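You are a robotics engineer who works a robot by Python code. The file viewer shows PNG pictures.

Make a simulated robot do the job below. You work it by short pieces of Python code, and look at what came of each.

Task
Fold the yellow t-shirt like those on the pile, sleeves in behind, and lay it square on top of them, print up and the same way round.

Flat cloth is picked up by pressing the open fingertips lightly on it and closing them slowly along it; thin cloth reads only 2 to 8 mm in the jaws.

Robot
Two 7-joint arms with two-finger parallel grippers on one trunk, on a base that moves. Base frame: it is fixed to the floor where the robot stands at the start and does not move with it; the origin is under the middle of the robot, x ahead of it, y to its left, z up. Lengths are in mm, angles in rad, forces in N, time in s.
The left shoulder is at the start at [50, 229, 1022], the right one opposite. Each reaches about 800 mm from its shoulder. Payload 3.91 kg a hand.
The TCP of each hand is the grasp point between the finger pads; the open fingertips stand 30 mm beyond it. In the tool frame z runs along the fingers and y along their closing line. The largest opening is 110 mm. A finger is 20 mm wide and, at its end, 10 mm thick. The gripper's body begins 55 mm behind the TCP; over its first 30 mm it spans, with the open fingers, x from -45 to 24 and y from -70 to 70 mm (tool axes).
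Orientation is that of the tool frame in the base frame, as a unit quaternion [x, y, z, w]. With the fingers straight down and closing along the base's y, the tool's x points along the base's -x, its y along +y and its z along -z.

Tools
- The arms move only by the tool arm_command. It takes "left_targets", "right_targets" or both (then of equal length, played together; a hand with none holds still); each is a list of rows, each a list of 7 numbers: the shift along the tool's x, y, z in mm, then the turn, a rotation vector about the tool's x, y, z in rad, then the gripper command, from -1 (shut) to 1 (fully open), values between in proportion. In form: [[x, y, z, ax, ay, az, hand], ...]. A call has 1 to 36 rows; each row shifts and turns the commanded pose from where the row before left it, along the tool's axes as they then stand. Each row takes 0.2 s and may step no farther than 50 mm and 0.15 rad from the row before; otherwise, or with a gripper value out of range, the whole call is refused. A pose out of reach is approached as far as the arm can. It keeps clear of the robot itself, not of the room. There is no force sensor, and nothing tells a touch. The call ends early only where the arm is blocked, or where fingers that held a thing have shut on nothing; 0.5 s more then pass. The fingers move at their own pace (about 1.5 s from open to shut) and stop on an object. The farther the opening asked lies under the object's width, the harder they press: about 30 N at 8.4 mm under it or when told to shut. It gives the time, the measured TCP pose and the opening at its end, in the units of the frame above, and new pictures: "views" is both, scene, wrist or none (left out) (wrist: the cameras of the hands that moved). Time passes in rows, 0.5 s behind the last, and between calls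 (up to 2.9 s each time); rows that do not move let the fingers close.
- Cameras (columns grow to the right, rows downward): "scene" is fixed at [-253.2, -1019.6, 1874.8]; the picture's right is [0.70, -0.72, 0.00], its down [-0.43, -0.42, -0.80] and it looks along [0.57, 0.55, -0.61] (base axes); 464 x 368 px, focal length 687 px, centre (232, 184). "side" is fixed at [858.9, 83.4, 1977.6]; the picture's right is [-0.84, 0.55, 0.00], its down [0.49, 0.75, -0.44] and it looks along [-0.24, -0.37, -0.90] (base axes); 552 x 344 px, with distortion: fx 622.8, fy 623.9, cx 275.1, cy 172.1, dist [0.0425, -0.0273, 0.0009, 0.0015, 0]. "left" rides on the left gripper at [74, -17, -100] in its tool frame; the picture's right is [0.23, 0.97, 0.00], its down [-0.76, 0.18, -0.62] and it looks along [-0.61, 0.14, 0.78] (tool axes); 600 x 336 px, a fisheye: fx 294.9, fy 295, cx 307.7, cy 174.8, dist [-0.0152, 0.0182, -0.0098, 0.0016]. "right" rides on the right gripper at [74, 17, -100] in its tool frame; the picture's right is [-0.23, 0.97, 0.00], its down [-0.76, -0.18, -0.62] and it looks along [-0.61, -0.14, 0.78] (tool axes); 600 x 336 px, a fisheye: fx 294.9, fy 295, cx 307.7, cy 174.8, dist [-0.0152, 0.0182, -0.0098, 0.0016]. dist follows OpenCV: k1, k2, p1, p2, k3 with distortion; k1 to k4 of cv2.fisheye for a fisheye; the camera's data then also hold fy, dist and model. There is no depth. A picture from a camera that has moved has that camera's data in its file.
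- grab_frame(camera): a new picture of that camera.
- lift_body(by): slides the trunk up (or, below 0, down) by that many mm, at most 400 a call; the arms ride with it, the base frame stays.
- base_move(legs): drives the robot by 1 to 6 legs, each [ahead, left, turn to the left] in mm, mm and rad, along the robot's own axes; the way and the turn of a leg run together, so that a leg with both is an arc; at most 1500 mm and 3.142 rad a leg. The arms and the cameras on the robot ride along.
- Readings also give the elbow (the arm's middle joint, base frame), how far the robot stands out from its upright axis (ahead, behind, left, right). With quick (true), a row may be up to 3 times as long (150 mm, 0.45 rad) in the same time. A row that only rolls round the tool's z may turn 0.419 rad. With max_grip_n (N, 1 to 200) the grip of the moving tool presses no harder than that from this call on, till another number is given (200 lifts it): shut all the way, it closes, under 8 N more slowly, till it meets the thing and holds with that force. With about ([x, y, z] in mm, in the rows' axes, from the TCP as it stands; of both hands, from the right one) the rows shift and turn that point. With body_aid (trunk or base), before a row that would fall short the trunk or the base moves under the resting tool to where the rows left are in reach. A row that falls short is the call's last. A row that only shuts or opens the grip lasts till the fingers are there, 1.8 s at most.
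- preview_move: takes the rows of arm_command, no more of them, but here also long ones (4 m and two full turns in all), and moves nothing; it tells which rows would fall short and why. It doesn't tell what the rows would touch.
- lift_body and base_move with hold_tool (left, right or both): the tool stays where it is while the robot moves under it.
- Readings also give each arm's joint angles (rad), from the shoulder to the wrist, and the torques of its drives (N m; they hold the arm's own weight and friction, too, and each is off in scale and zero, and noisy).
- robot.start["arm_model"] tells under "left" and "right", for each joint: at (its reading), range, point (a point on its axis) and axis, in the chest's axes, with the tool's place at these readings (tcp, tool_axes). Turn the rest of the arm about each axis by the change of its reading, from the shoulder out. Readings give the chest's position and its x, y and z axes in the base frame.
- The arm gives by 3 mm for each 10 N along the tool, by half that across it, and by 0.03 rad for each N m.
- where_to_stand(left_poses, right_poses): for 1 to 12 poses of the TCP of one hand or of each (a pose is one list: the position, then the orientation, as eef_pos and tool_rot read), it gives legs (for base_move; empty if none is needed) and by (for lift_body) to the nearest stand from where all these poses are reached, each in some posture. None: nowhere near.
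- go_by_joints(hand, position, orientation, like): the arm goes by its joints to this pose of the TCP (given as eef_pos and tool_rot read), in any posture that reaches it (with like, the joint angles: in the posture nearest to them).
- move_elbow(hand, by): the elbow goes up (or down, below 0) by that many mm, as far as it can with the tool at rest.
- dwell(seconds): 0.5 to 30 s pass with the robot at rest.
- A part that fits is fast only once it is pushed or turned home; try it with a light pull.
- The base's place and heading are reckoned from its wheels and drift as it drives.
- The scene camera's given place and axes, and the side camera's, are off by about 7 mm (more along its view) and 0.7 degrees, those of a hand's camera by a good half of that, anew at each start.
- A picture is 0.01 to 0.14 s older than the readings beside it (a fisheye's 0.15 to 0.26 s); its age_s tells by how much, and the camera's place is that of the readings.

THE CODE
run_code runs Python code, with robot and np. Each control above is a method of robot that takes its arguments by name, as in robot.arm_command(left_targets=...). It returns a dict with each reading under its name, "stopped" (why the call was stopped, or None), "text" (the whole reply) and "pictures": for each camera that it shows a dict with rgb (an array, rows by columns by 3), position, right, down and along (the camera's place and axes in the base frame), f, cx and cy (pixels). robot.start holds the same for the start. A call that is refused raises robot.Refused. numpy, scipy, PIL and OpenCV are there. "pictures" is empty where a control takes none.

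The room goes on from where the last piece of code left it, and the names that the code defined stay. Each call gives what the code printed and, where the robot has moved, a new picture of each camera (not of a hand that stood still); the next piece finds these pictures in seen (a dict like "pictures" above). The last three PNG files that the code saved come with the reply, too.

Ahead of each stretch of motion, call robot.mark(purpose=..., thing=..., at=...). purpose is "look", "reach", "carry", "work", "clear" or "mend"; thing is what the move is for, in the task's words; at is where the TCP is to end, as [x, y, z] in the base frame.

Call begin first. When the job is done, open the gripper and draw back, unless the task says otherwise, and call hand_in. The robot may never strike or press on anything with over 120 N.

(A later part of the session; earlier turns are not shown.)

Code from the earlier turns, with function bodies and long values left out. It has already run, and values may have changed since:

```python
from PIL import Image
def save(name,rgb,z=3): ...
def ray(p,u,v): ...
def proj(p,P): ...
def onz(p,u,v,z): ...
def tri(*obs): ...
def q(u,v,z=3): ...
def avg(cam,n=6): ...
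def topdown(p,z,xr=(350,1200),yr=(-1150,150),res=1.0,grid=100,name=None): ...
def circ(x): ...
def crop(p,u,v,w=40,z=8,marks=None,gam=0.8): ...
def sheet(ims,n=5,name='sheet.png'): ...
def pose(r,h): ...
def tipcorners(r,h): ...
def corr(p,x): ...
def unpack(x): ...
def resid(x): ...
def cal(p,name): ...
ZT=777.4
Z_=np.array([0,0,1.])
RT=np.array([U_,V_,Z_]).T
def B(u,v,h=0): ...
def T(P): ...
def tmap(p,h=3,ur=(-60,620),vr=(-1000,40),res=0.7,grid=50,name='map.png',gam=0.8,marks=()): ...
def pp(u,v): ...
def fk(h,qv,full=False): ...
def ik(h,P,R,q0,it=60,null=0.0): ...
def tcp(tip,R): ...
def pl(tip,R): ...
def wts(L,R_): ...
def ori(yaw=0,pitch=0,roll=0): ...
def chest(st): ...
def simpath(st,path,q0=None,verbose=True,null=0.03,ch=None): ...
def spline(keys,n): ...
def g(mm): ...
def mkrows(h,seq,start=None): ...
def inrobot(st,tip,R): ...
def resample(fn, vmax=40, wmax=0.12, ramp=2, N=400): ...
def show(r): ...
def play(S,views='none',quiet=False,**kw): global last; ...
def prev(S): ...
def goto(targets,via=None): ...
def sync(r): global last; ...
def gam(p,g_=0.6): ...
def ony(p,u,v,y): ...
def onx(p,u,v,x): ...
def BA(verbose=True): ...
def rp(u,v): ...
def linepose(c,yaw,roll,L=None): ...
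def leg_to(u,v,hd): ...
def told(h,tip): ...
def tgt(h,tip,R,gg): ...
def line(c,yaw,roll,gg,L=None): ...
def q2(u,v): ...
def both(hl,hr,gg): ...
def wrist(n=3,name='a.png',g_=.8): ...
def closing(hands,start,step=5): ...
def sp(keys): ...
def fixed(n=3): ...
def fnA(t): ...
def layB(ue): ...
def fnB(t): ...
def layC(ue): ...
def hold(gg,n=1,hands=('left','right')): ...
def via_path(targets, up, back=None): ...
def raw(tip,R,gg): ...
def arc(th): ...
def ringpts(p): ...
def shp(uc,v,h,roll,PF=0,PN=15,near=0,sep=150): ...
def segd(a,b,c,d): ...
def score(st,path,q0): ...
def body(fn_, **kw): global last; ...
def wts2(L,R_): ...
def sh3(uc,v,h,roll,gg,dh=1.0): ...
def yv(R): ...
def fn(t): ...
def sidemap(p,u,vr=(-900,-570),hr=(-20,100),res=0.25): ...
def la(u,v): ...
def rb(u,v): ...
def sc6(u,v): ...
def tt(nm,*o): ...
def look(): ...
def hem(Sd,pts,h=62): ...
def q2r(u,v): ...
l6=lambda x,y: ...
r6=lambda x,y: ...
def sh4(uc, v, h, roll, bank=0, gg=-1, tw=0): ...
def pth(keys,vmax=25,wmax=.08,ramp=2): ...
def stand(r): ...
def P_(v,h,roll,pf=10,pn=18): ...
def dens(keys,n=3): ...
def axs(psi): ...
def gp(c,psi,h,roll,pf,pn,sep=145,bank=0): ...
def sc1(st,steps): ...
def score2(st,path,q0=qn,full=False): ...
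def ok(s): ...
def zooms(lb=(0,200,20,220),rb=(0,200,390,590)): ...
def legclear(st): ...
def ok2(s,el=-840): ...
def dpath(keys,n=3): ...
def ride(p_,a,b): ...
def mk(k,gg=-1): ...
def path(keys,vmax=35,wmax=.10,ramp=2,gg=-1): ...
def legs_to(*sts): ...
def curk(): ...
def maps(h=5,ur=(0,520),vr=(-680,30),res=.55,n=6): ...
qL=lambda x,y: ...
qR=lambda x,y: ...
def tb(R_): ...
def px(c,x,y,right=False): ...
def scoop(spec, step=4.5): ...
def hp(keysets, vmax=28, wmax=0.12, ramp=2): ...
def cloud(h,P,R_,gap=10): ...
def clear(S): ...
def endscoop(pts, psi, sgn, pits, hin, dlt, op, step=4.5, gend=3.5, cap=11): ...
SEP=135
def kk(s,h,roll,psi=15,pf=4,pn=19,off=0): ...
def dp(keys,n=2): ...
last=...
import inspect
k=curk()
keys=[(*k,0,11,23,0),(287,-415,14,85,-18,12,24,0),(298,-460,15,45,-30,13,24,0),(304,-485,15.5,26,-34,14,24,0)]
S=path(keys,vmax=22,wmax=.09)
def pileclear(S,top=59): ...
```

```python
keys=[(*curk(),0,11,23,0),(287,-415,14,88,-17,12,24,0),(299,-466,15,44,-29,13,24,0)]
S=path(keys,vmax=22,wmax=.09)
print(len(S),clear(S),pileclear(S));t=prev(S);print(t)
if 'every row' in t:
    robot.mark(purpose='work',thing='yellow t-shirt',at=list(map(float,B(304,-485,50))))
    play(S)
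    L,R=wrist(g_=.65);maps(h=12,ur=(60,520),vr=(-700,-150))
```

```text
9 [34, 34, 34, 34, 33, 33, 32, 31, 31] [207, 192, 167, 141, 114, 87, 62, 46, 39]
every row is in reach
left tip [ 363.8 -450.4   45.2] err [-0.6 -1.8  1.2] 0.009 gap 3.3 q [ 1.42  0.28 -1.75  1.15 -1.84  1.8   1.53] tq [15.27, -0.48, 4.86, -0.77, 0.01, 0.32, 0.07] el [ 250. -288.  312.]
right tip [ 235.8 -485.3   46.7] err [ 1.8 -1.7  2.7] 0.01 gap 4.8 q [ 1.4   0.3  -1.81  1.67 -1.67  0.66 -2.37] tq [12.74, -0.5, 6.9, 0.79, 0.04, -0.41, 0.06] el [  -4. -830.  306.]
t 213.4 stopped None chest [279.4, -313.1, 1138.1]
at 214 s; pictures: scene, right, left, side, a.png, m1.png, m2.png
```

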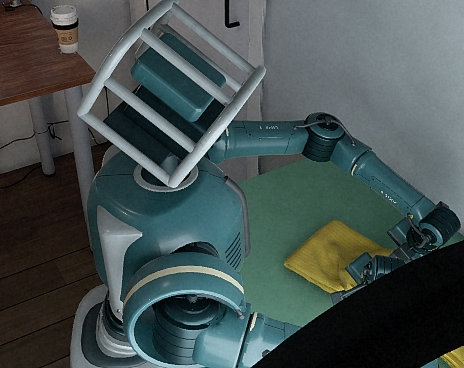

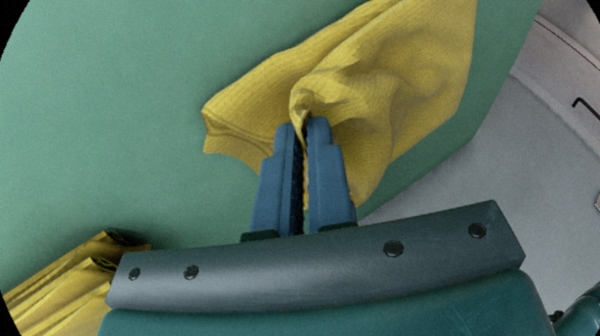

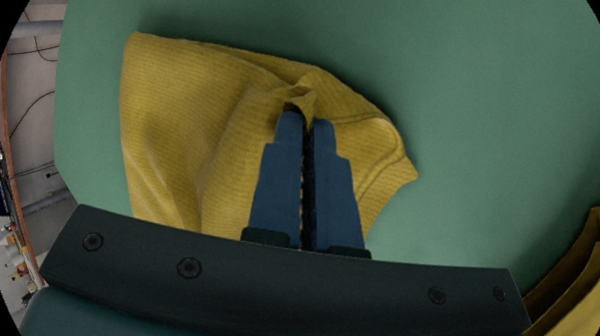

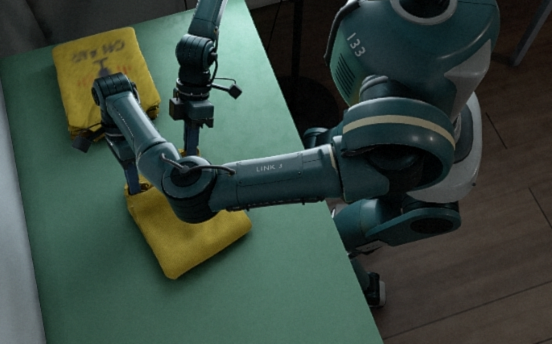

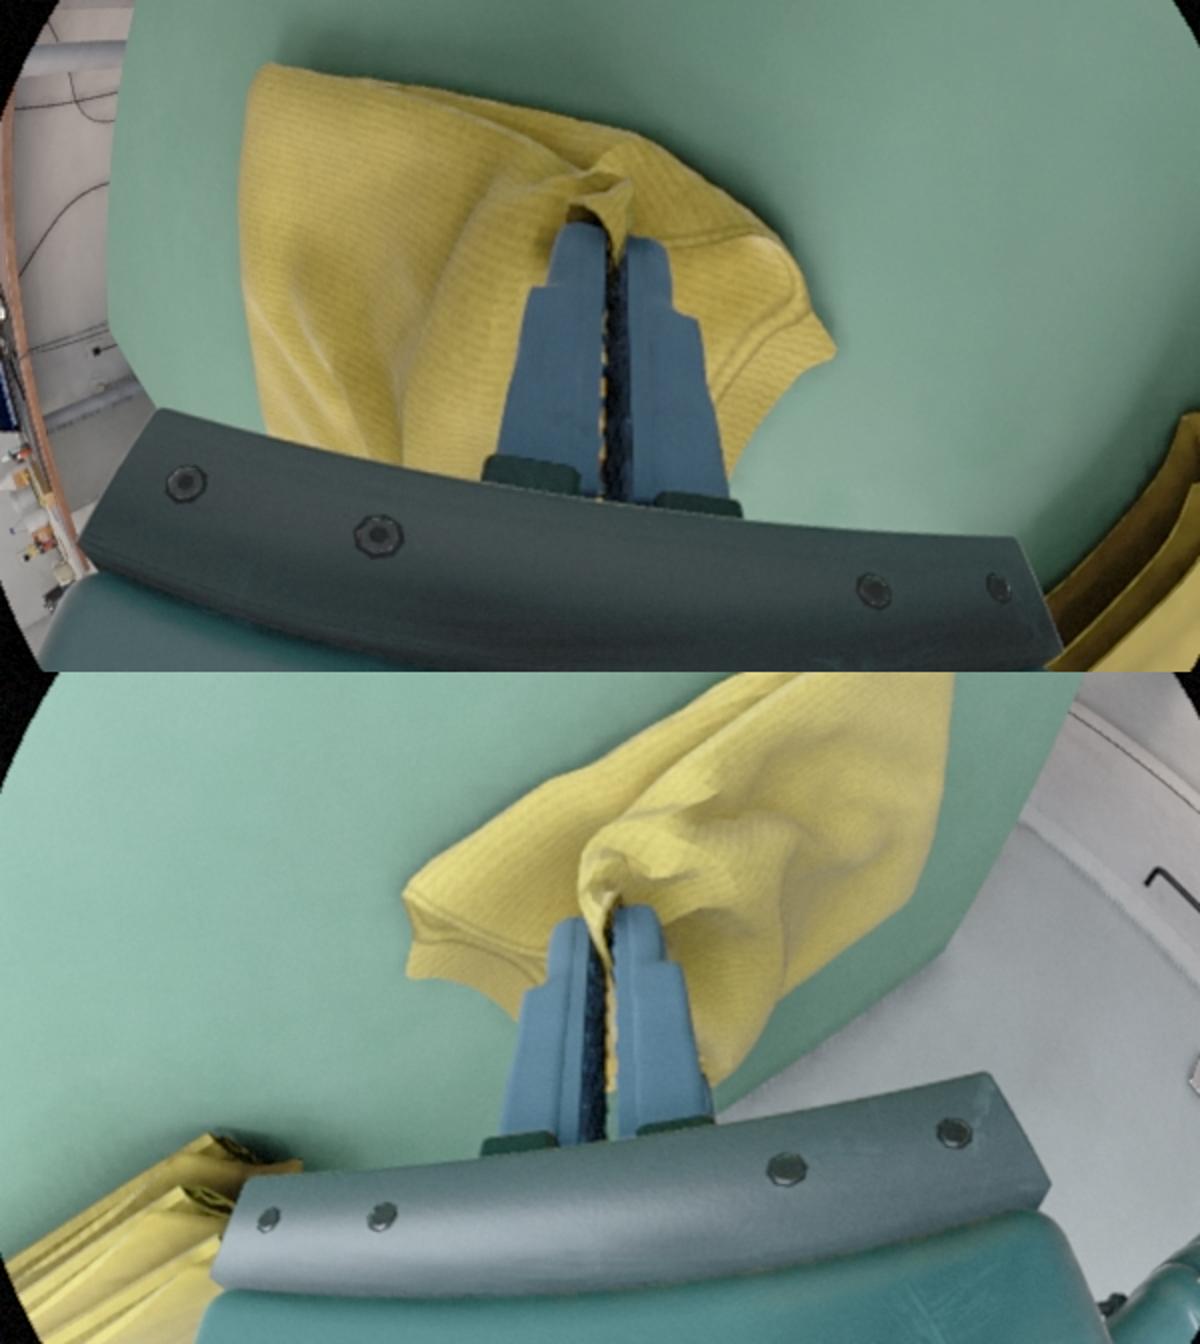

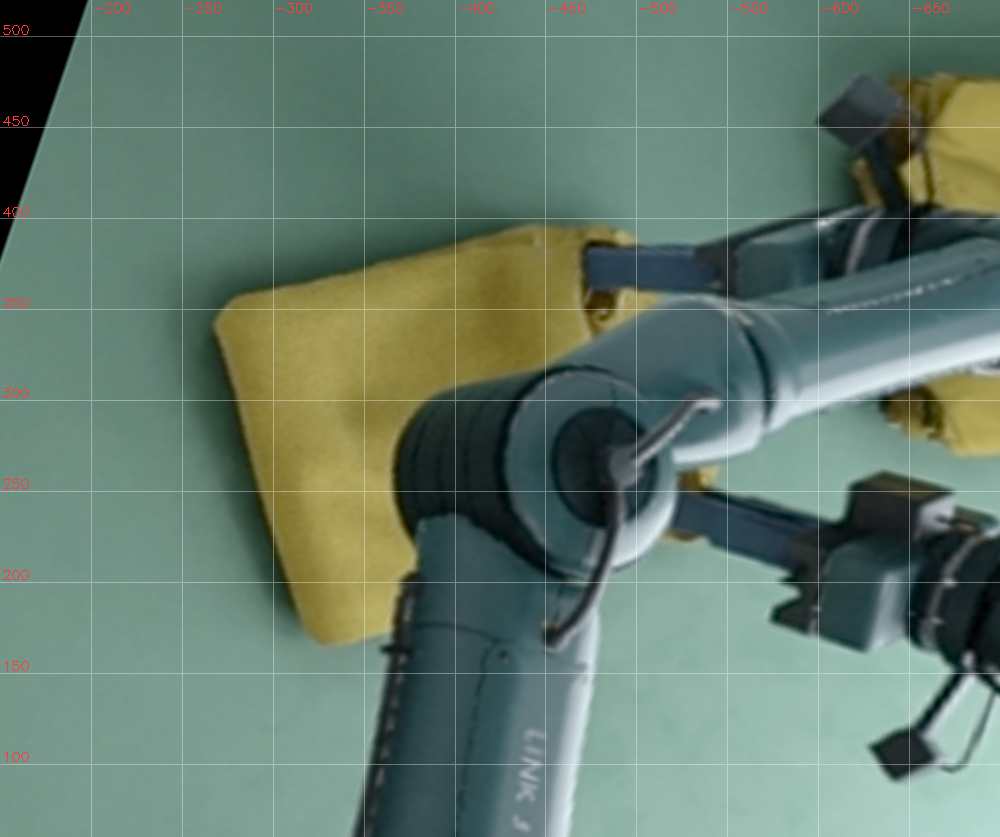

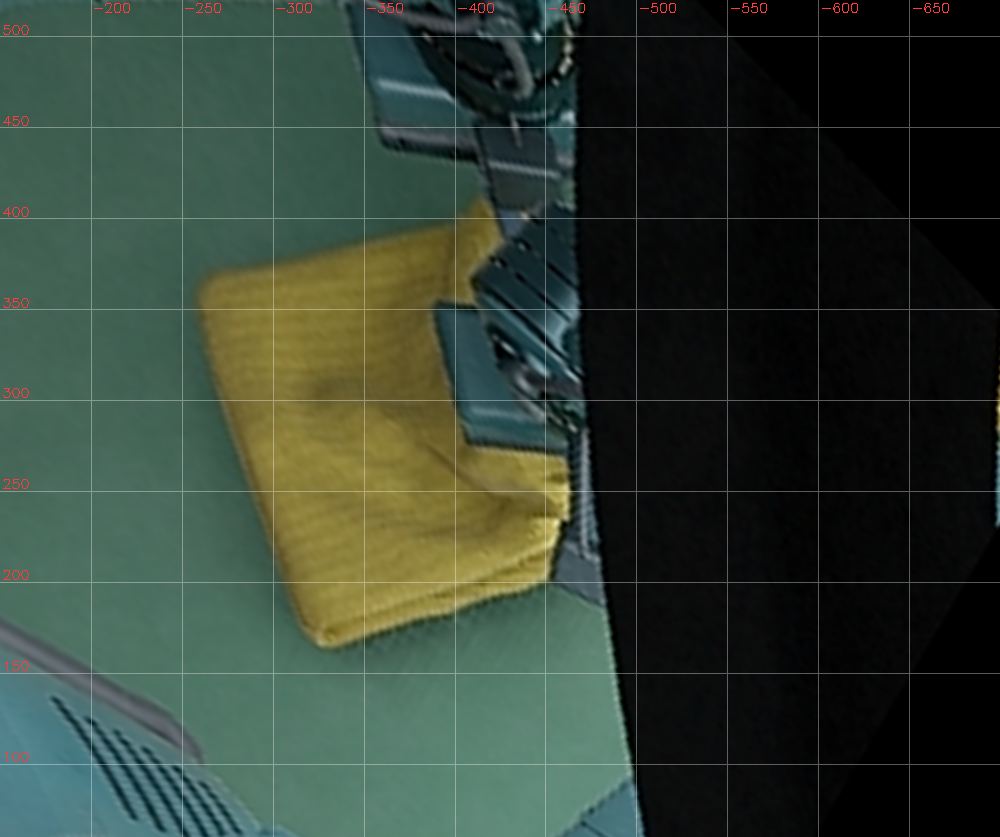

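```python
al,ac=axs(15.5)
def rep(n,P):
    P=np.array(P);print(n,P.round(1),'along',round(P[:2]@al,1),'across',round(P[:2]@ac,1))
for h_ in (3,10):
    rep('far tip',T(onz(*px(L,835,352),ZT+h_)));rep('near tip',T(onz(*px(R,408,975,1),ZT+h_)));rep('near sh',T(onz(*px(R,403,895,1),ZT+h_)))
for h_ in (10,18): rep('far sh',T(onz(*px(L,775,235),ZT+h_)));rep('far fold',T(onz(*px(L,262,66),ZT+h_)));rep('far side',T(onz(*px(L,630,132),ZT+h_)))
for h in ('left','right'):
    p,R_=pose(last,h);rep(h,T(p+30*R_[:,2]))
    c=L if h=='left' else R
    xy=[(627,185),(600,160)] if h=='left' else [(585,860),(650,815),(710,790)]
    for q in xy:
        for h_ in (35,45): rep(' edge',T(onz(*px(c,*q,h=='right'),ZT+h_)))
```

```text
far tip [ 365.3 -509.2    3. ] along 588.3 across 216.0
near tip [ 260.7 -532.4    3. ] along 582.7 across 108.9
near sh [ 230.2 -525.9    3. ] along 568.2 across 81.3
far tip [ 367.4 -508.3   10. ] along 588.0 across 218.2
near tip [ 253.3 -533.    10. ] along 581.3 across 101.7
near sh [ 224.4 -526.8   10. ] along 567.6 across 75.5
far sh [ 384.4 -476.6   10. ] along 562.0 across 243.1
far fold [ 337.2 -238.8   10. ] along 320.2 across 261.1
far side [ 387.  -426.2   10. ] along 514.1 across 259.1
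far sh [ 385.9 -477.2   18. ] along 563.0 across 244.3
far fold [ 341.1 -251.5   18. ] along 333.5 across 261.5
far side [ 388.4 -429.4   18. ] along 517.6 across 259.5
left [ 363.8 -450.4   45.2] along 531.3 across 230.2
 edge [ 379.6 -441.9   35. ] along 527.3 across 247.7
 edge [ 382.2 -445.5   45. ] along 531.4 across 249.2
 edge [ 381.4 -432.6   35. ] along 518.8 across 251.9
 edge [ 383.8 -436.8   45. ] along 523.5 across 253.1
right [ 235.8 -485.3   46.7] along 530.7 across 97.5
 edge [ 215.7 -485.4   35. ] along 525.3 across 78.1
 edge [ 206.3 -491.3   45. ] along 528.5 across 67.5
 edge [ 209.1 -466.2   35. ] along 505.1 across 76.9
 edge [ 200.4 -474.    45. ] along 510.4 across 66.4
 edge [ 207.4 -446.5   35. ] along 485.7 across 80.6
 edge [ 198.9 -456.4   45. ] along 493.0 across 69.7
at 214 s; pictures: none, as the robot has not moved
```

```python
keys=[(*curk(),-29,13,24,0),(302,-478,15.5,32,-31,13,24,0),(303.5,-484,15.5,23,-32,13,24,0)]
S1=path(keys,vmax=12,wmax=.09)
k1=keys[-1]
S2=[mk(k1,g(24))]*3
k2=(307,-497,15.5,40,-28,11,23,0);k3=(307,-497,15.5,62,-12,7,21,0)
f=sp([k1,k2,k3])
S3=resample(lambda t:mk(f(t),g(24+26*t)),14,.09,2)
S=S1+S2+S3
print(len(S1),len(S3),clear(S),pileclear(S));t=prev(S);print(t)
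```

```text
5 7 [31, 31, 31, 31, 31, 31, 31, 31, 31, 32, 34, 36, 38, 39, 40] [35, 29, 18, 12, 8, 8, 8, 8, 11, 17, 27, 42, 57, 67, 72]
every row is in reach
at 214 s; pictures: scene, side
```

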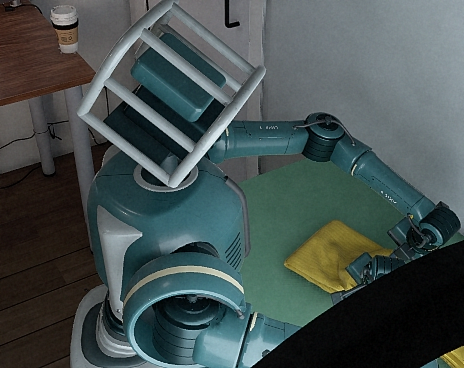

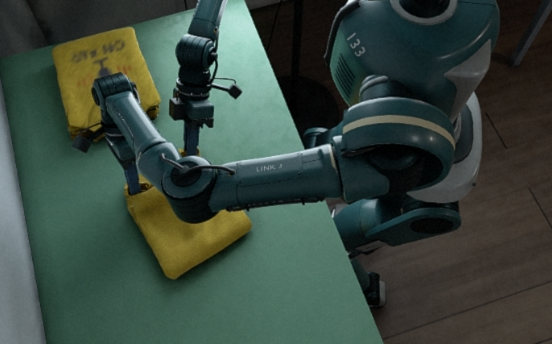

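```python
k1b=(303.5,-484,15.5,28,-32,13,24,0)
S2=[mk(k1,g(24)),mk((303.5,-484,15.5,25,-32,13,24,0),g(24)),mk(k1b,g(24))]
f=sp([k1b,(307,-497,15.5,43,-28,11,23,0),k3])
S3=resample(lambda t:mk(f(t),g(24+26*t)),14,.09,2)
S=S1+S2+S3
robot.mark(purpose='work',thing='yellow t-shirt',at=list(map(float,B(304,-484,50))))
play(S)
L,R=wrist(g_=.65);maps(h=12,ur=(60,520),vr=(-700,-150))
```

```text
left tip [ 372.  -480.7   64.1] err [-0.2 -1.7  2.1] 0.006 gap 50.7 q [ 1.43  0.4  -1.61  1.26 -1.79  1.64  1.56] tq [15.71, -1.13, 5.6, -0.33, 0.12, 0.06, -0.03] el [ 258. -250.  320.]
right tip [ 243.5 -517.1   64.7] err [ 1.3 -1.9  2.7] 0.012 gap 50.1 q [ 1.57  0.23 -1.87  1.7  -1.77  0.88 -2.27] tq [12.05, 0.33, 6.97, -0.44, 0.02, -0.32, -0.05] el [  14. -814.  354.]
t 217.2 stopped None chest [279.3, -313.3, 1138.1]
at 217 s; pictures: scene, right, left, side, a.png, m1.png, m2.png
```

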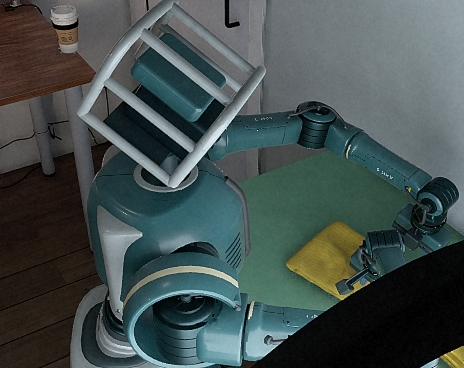

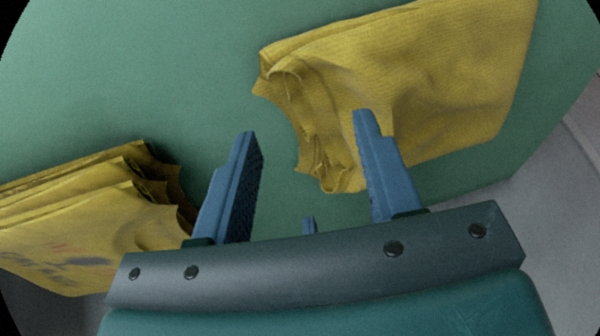

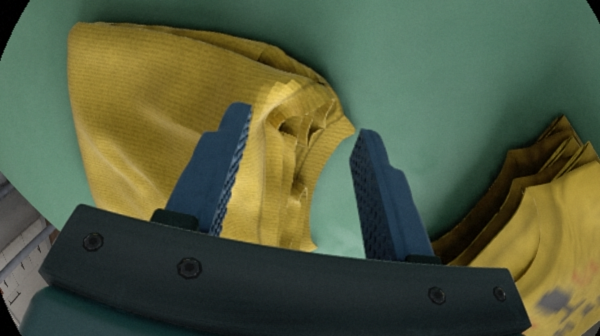

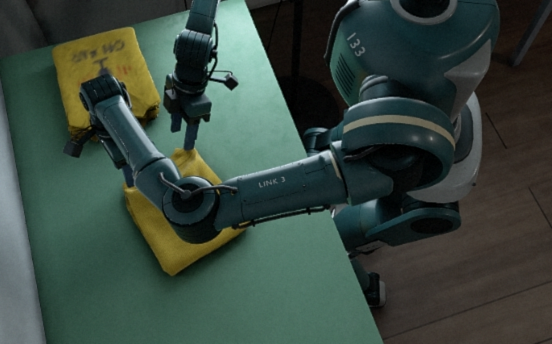

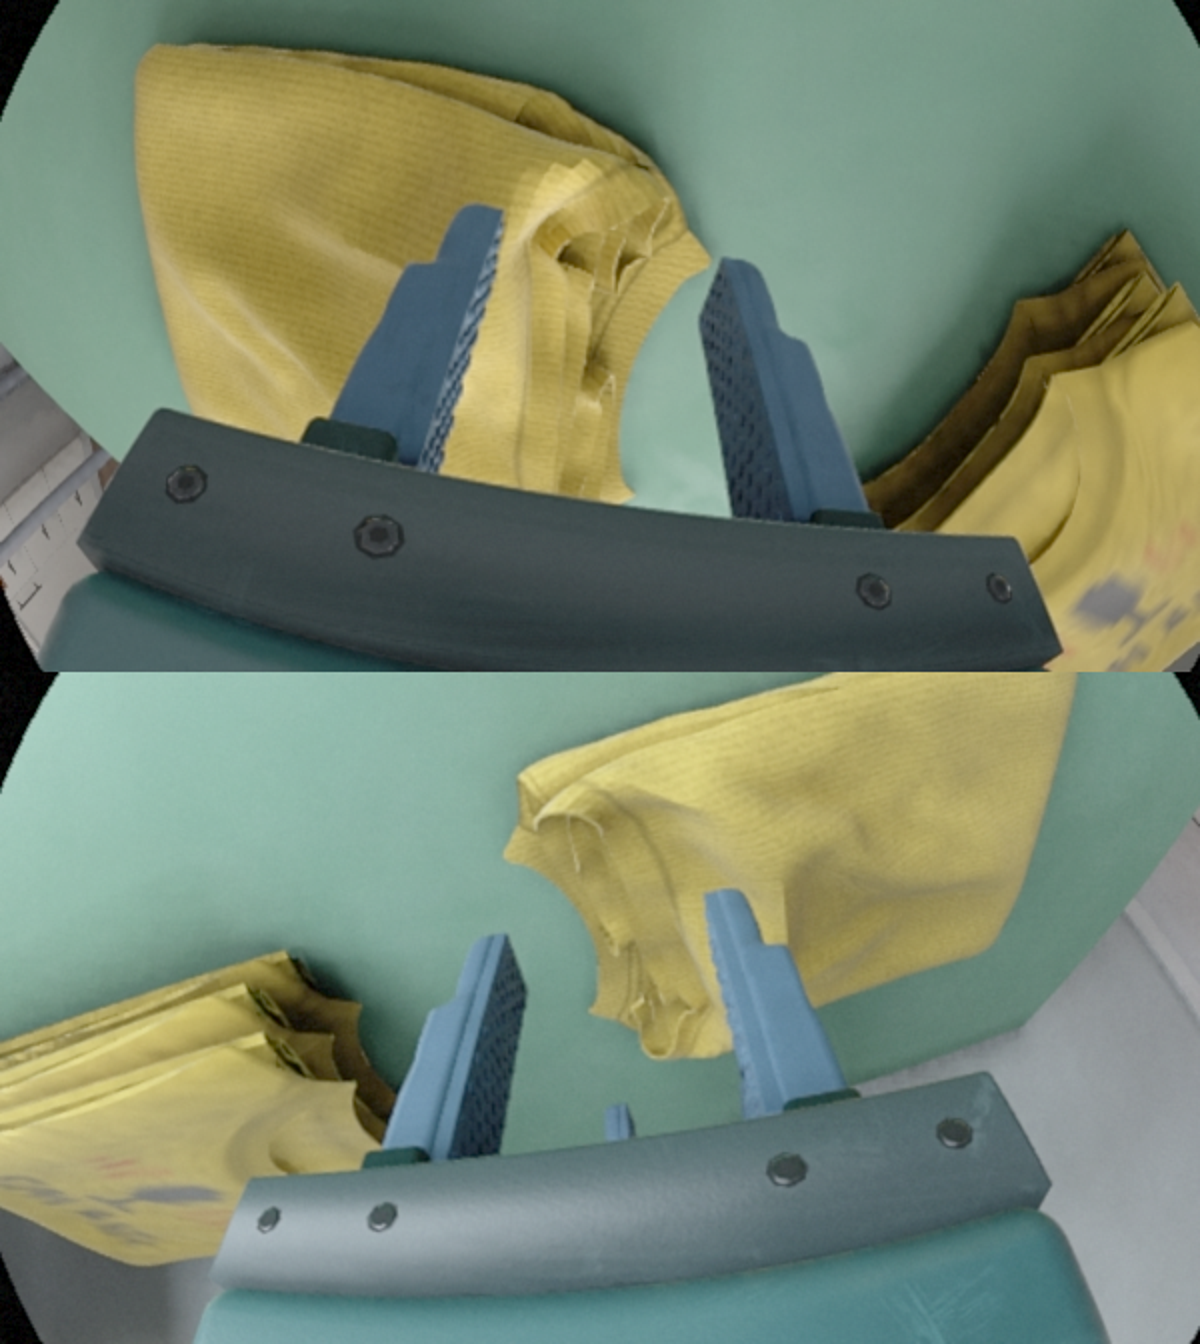

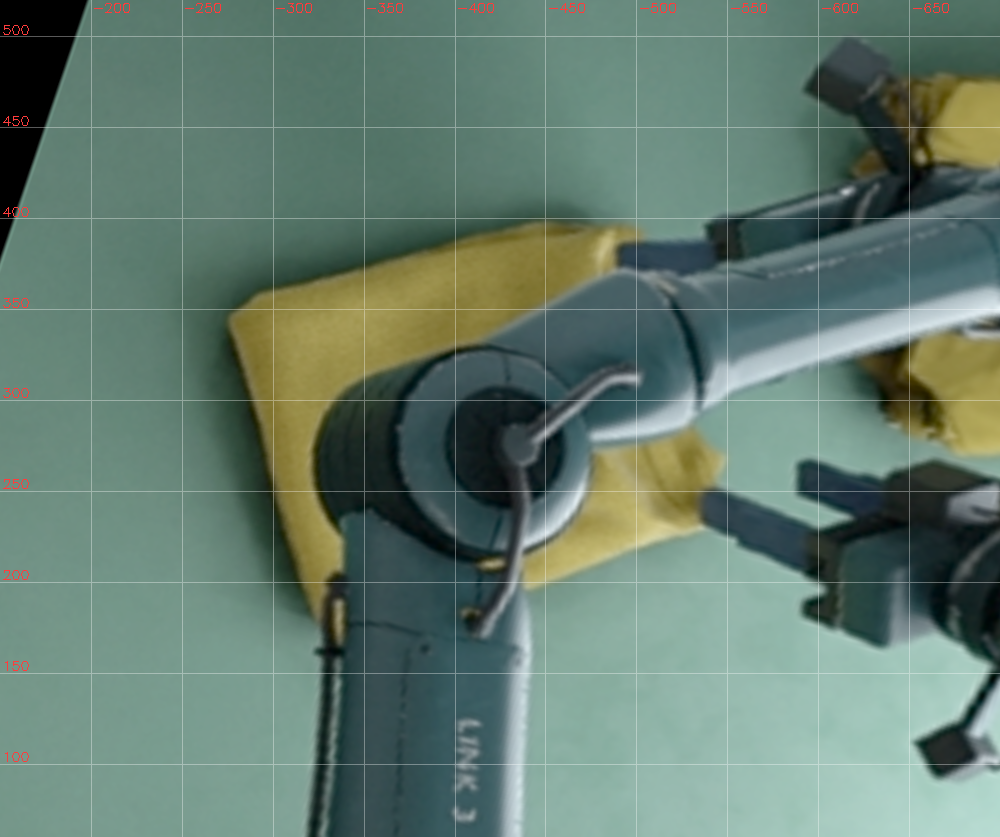

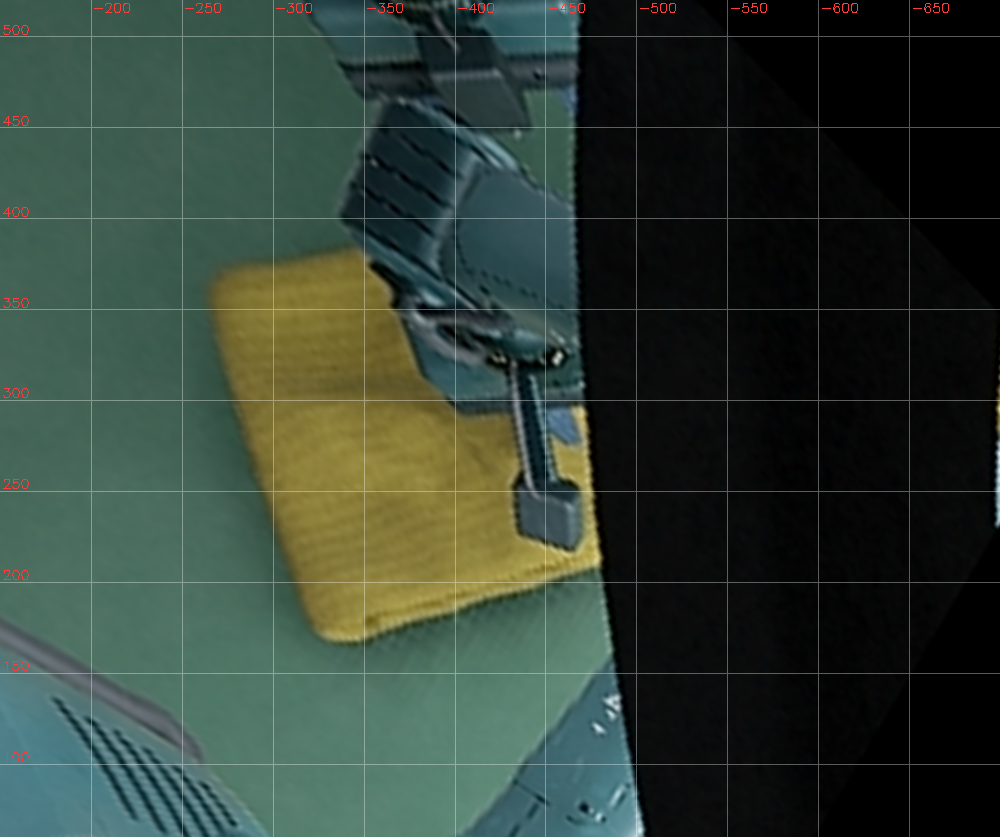

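```python
L,R=wrist(n=8,g_=.7)
a=Image.fromarray(gam(L,.7) if isinstance(L,dict) and False else (np.clip(L['rgb']/255.,0,1)**.75*255).astype(np.uint8)).crop((230,40,380,260)).resize((750,1100),Image.BICUBIC)
b=Image.fromarray((np.clip(R['rgb']/255.,0,1)**.9*255).astype(np.uint8)).crop((230,10,380,230)).resize((750,1100),Image.BICUBIC)
im=Image.new('RGB',(1500,1100));im.paste(a,(0,0));im.paste(b,(750,0));im.save('z.png')
m1=tmap(L,h=15,ur=(170,430),vr=(-580,-400),res=.25,grid=20,name=None,gam=.7);m2=tmap(R,h=15,ur=(170,430),vr=(-580,-400),res=.25,grid=20,name=None,gam=.9)
Image.fromarray(np.hstack([m1,m2])).save('m.png')
```

```text
at 217 s; pictures: a.png, z.png, m.png
```

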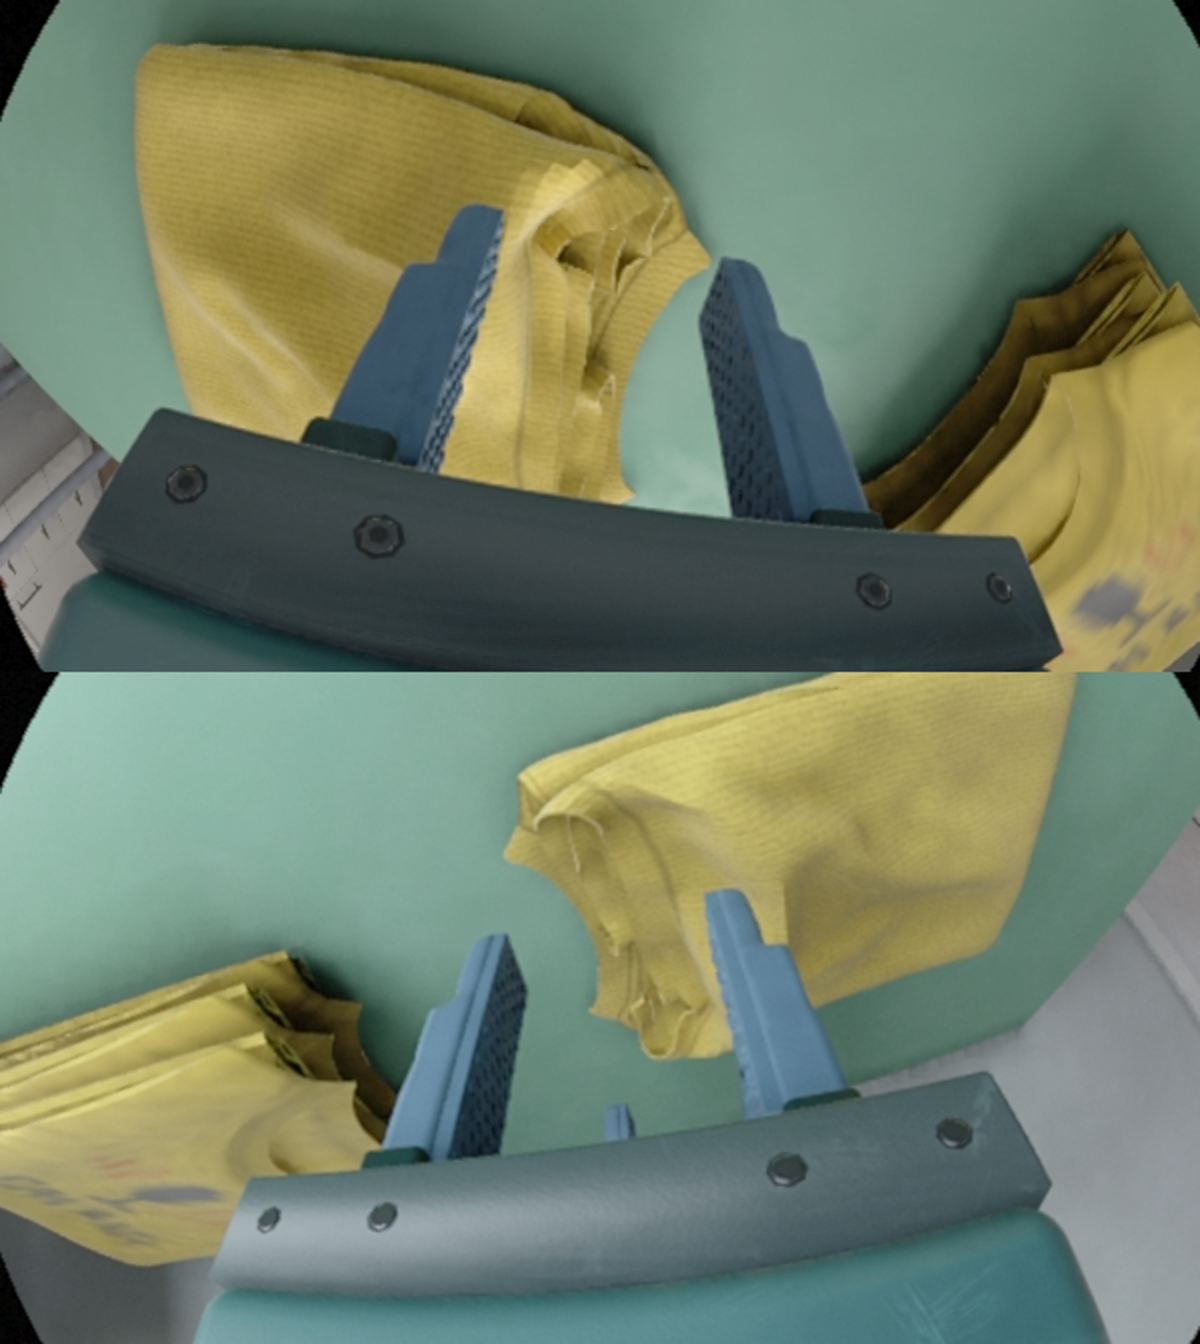

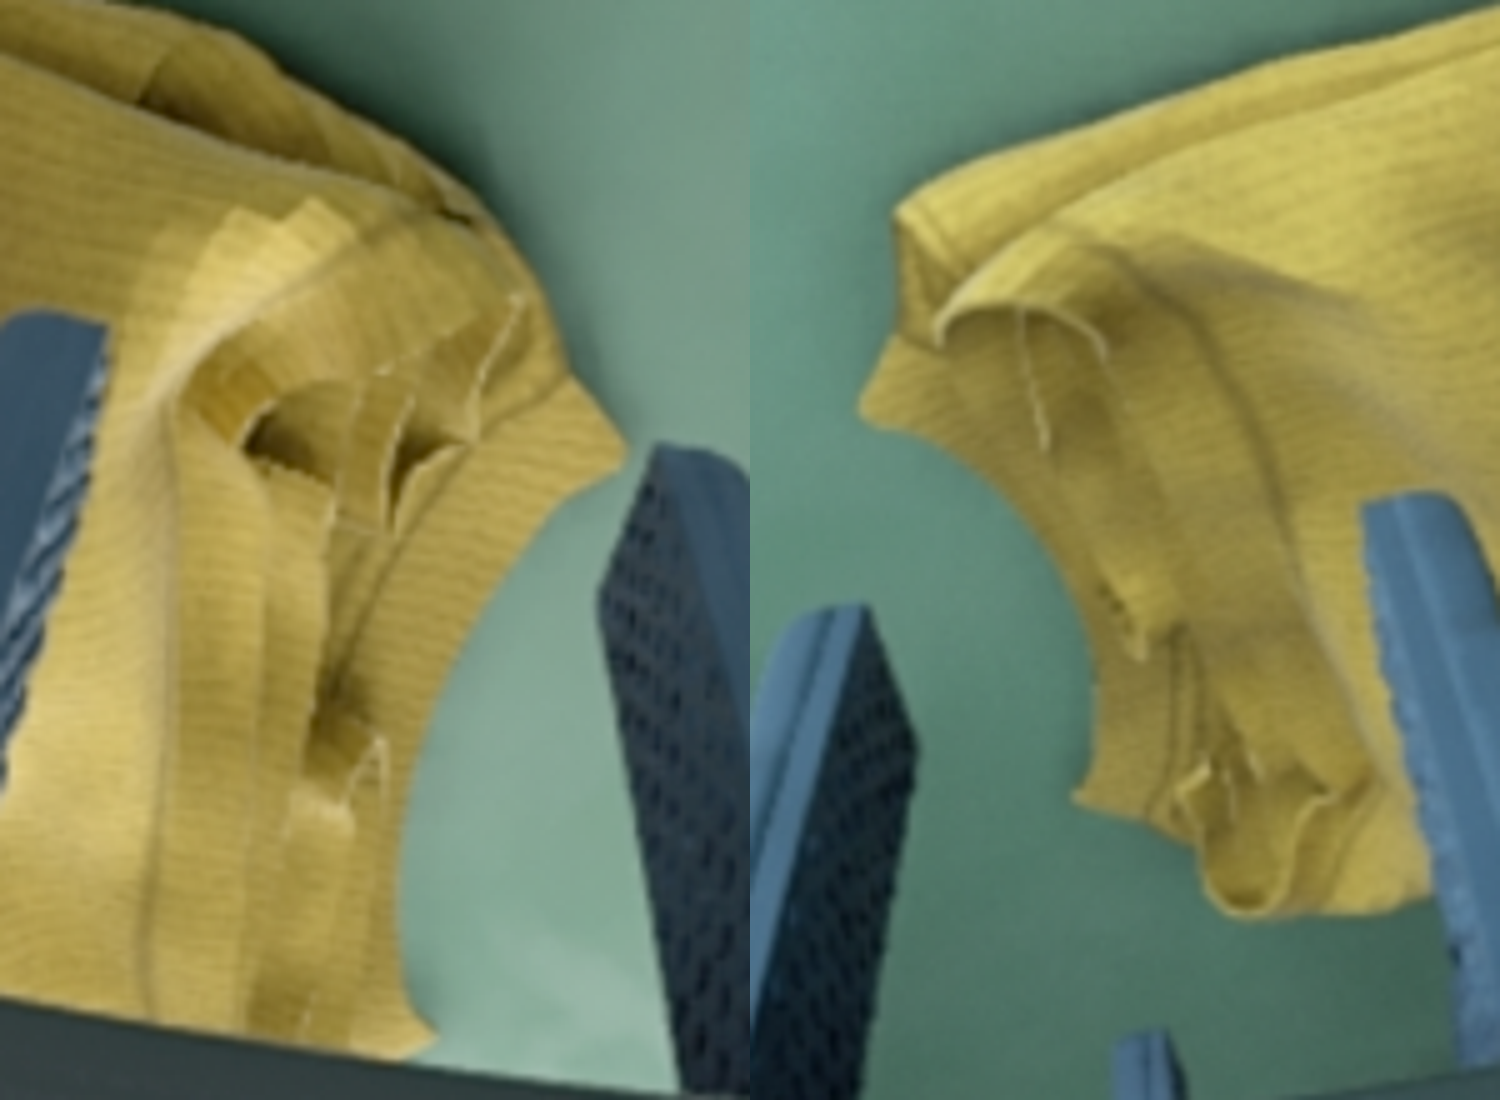

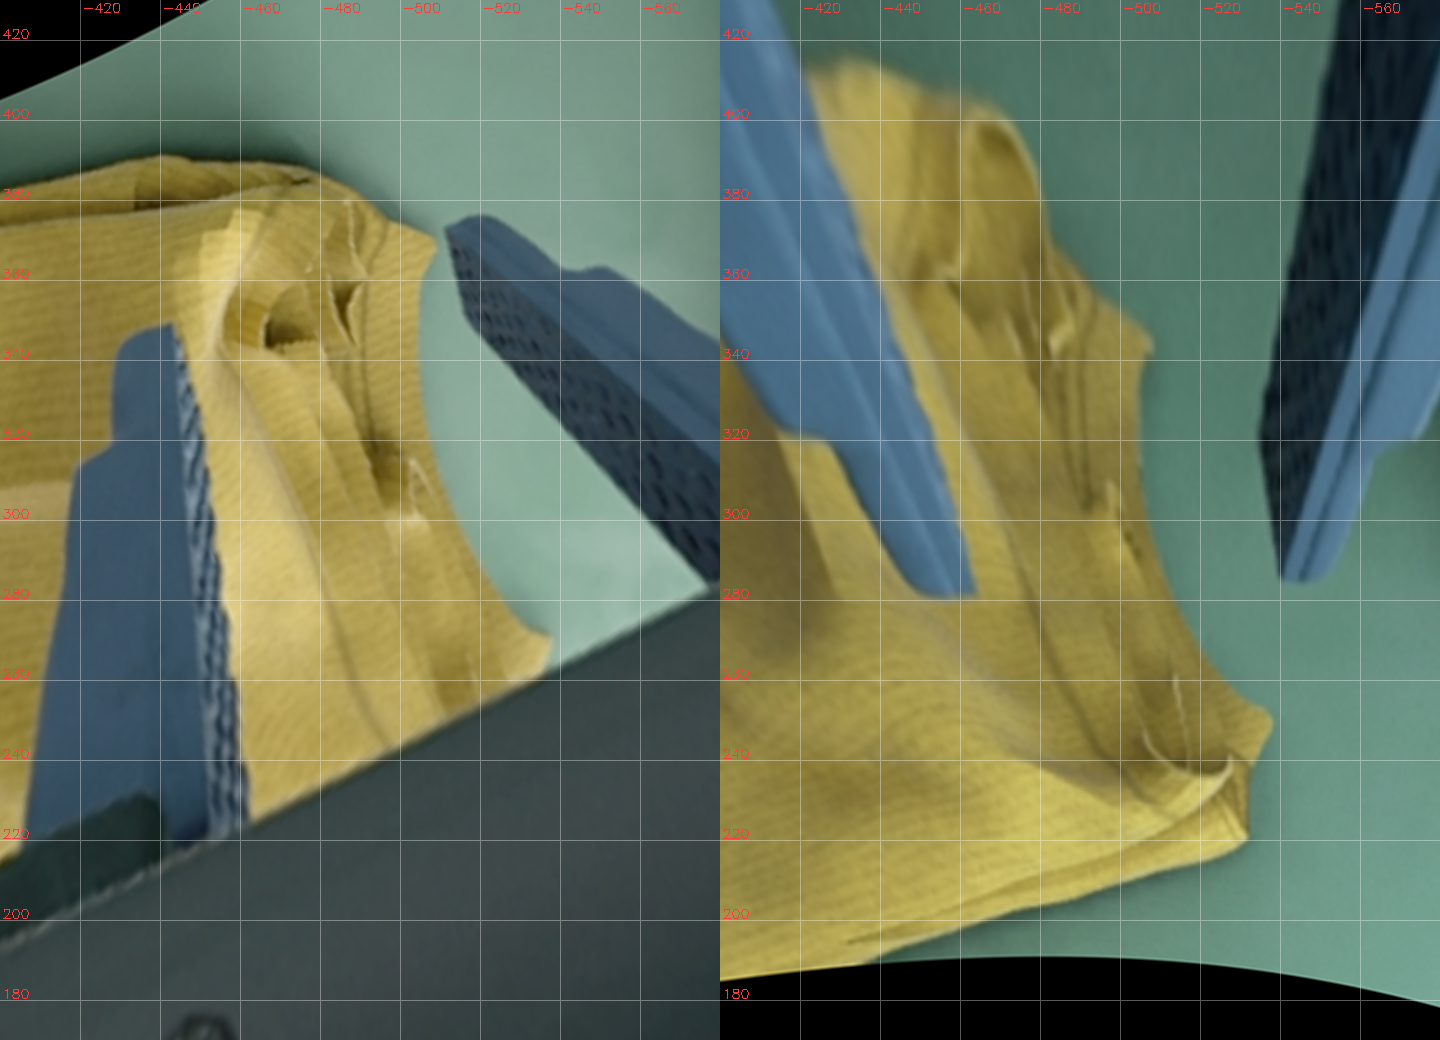

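```python
zl=lambda x,y:(L,230+(x+.5)/5-.5,40+(y+.5)/5-.5)
zr=lambda x,y:(R,230+(x-750+.5)/5-.5,10+(y+.5)/5-.5)
for n,a,b in [('far tip',(625,455),(1075,797)),('near tip',(437,1037),(862,410)),('flap corner',(382,738),(1143,658)),('top kink',(245,447),(1330,797)),('flap kink',(472,440),(1178,797)),('stitch kink',(172,405),(1370,775)),('far collar base',(570,372),(1145,822)),('sleeve/flap corner',(392,530),(1213,762))]:
    X,e=tri(zl(*a),zr(*b));rep(n+str(e),T(X))
for n,a in [('near hem peak',(1020,305)),('near hem corner',(940,345)),('near sh corner',(897,212)),('near collar base',(897,338)),('near hem end',(1105,355))]:
    for h_ in (5,15,25,35): rep(n,T(onz(*zr(*a),ZT+h_)))
for n,a in [('far hem peak',(350,378)),('far hem corner',(520,297)),('far sh corner',(485,222))]:
    for h_ in (10,20,30,40): rep(n,T(onz(*zl(*a),ZT+h_)))
```

```text
far tip[3.7, 3.7] [ 364.6 -507.3    2.1] along 586.3 across 215.8
near tip[2.7, 2.7] [ 259.9 -539.1    3.5] along 588.9 across 106.4
flap corner[3.6, 3.6] [ 312.9 -499.7   12.7] along 565.2 across 168.0
top kink[2.7, 2.7] [ 347.1 -464.4   24.1] along 540.3 across 210.4
flap kink[3.0, 3.0] [ 358.2 -488.7   10.6] along 566.7 across 214.5
stitch kink[1.7, 1.7] [ 346.4 -454.4   21.6] along 530.5 across 212.3
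far collar base[4.0, 4.0] [ 371.6 -494.2    6.3] along 575.5 across 226.0
sleeve/flap corner[3.6, 3.6] [ 342.9 -485.3   14.8] along 559.3 across 200.8
near hem peak [ 244.2 -514.8    5. ] along 561.4 across 97.7
near hem peak [ 236.9 -517.1   15. ] along 561.6 across 90.1
near hem peak [ 229.6 -519.4   25. ] along 561.9 across 82.4
near hem peak [ 222.3 -521.7   35. ] along 562.1 across 74.8
near hem corner [ 248.9 -525.6    5. ] along 573.0 across 99.4
near hem corner [ 241.3 -527.2   15. ] along 572.5 across 91.6
near hem corner [ 233.7 -528.8   25. ] along 572.0 across 83.9
near hem corner [ 226.1 -530.4   35. ] along 571.5 across 76.1
near sh corner [ 227.1 -530.3    5. ] along 571.7 across 77.2
near sh corner [ 220.9 -531.6   15. ] along 571.3 across 70.8
near sh corner [ 214.7 -532.9   25. ] along 570.9 across 64.5
near sh corner [ 208.5 -534.2   35. ] along 570.5 across 58.2
near collar base [ 246.6 -531.3    5. ] along 577.9 across 95.7
near collar base [ 239.2 -532.5   15. ] along 577.1 across 88.2
near collar base [ 231.7 -533.7   25. ] along 576.2 across 80.7
near collar base [ 224.3 -535.    35. ] along 575.4 across 73.1
near hem end [ 254.7 -502.9    5. ] along 552.6 across 111.0
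near hem end [ 246.7 -505.9   15. ] along 553.4 across 102.5
near hem end [ 238.7 -509.    25. ] along 554.3 across 94.0
near hem end [ 230.8 -512.    35. ] along 555.1 across 85.5
far hem peak [ 357.7 -473.8   10. ] along 552.2 across 218.1
far hem peak [ 361.4 -474.1   20. ] along 553.4 across 221.6
far hem peak [ 365.2 -474.3   30. ] along 554.6 across 225.2
far hem peak [ 368.9 -474.5   40. ] along 555.8 across 228.7
far hem corner [ 378.8 -487.2   10. ] along 570.7 across 234.8
far hem corner [ 381.4 -486.7   20. ] along 570.9 across 237.4
far hem corner [ 383.9 -486.1   30. ] along 571.1 across 240.1
far hem corner [ 386.5 -485.6   40. ] along 571.3 across 242.7
far sh corner [ 384.9 -478.5   10. ] along 564.0 across 243.0
far sh corner [ 387.1 -478.5   20. ] along 564.6 across 245.2
far sh corner [ 389.3 -478.5   30. ] along 565.1 across 247.3
far sh corner [ 391.6 -478.4   40. ] along 565.7 across 249.5
at 217 s; pictures: none, as the robot has not moved
```

```python
psi=15.5;al,ac=axs(psi)
pts={'left':tuple(al*537+ac*229),'right':tuple(al*539+ac*94)}
pits={'left':4,'right':18};hin={'left':10.5,'right':7.5};dlt={'left':8,'right':8}
SS=endscoop(pts,psi,-1,pits,hin,dlt,55)
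print(pts,len(SS),clear(SS),pileclear(SS))
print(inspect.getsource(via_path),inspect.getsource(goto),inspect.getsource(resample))
for x in (SS[0],SS[5],SS[-1]):
    for h in x:
        p,R_,_=x[h];print(h,T(p+30*R_[:,2]).round(1),(R_[:,2]@RT).round(2))
```

```text
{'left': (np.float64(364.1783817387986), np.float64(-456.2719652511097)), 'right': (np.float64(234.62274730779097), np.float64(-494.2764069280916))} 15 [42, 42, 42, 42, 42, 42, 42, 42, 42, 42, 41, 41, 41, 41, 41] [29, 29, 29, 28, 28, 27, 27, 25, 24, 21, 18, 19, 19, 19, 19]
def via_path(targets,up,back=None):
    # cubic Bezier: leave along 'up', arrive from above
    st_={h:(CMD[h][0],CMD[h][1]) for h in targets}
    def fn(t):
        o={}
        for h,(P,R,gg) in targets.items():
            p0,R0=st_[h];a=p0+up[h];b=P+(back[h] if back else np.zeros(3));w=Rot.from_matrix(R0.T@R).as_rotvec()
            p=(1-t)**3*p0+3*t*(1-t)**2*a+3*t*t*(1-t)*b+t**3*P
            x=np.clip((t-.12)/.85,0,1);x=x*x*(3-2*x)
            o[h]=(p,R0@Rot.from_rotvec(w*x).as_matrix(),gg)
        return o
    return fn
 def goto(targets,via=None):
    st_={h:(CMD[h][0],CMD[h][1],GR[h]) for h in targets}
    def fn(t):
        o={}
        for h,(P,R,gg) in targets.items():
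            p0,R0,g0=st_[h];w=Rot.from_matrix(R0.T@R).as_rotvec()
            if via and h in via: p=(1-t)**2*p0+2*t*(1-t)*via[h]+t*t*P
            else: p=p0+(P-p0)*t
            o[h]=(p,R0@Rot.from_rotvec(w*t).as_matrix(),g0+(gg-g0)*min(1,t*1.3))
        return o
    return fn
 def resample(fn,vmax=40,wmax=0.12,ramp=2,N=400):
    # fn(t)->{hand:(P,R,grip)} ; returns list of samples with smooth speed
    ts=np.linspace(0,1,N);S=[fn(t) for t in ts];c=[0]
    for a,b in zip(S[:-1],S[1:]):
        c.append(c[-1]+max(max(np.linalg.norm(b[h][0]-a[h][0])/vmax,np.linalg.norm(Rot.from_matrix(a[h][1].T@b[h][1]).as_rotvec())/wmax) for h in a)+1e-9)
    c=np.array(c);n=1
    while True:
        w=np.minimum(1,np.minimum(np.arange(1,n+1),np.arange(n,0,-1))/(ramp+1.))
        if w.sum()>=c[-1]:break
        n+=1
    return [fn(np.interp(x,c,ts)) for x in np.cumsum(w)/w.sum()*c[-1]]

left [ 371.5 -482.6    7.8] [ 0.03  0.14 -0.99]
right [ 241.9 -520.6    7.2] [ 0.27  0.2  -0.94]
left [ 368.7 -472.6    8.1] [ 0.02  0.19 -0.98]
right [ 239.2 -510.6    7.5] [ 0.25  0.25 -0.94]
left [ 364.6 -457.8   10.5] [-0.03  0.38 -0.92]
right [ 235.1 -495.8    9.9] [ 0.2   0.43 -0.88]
at 217 s; pictures: none, as the robot has not moved
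```

```python
pits={'left':4,'right':13}
SS=endscoop(pts,psi,-1,pits,hin,dlt,55)
S=resample(goto(SS[0],via={h:SS[0][h][0]+Z_*25 for h in pts}),18,.08,2)
print(len(S),clear(S),clear(SS),pileclear(SS));t=prev(S+SS);print(t)
if 'every row' in t and min(clear(S+SS))>=20:
    robot.mark(purpose='reach',thing='yellow t-shirt',at=list(map(float,(SS[0]['left'][0]+SS[0]['right'][0])/2)))
    play(S)
    L,R=wrist(g_=.65)
```

```text
6 [39, 37, 34, 32, 31, 31] [31, 31, 31, 31, 31, 31, 31, 30, 30, 30, 30, 30, 30, 30, 30] [27, 27, 27, 27, 26, 26, 25, 24, 22, 19, 16, 16, 16, 16, 16]
every row is in reach
left tip [ 371.4 -484.5   10.1] err [-0.1 -1.7  2.3] 0.006 gap 53.7 q [ 1.33  0.43 -1.61  1.22 -1.81  1.48  1.52] tq [14.27, -0.87, 5.36, -0.2, 0.19, -0.19, 0.01] el [ 253. -241.  291.]
right tip [ 243.5 -522.4    9.1] err [ 1.4 -1.7  2.7] 0.008 gap 53.1 q [ 1.51  0.11 -1.94  1.51 -1.69  0.94 -2.37] tq [12.08, 0.01, 5.9, -1.17, -0.15, -0.01, 0.04] el [  33. -782.  335.]
t 218.9 stopped None chest [279.2, -313.0, 1138.1]
at 219 s; pictures: scene, right, left, side, a.png
```

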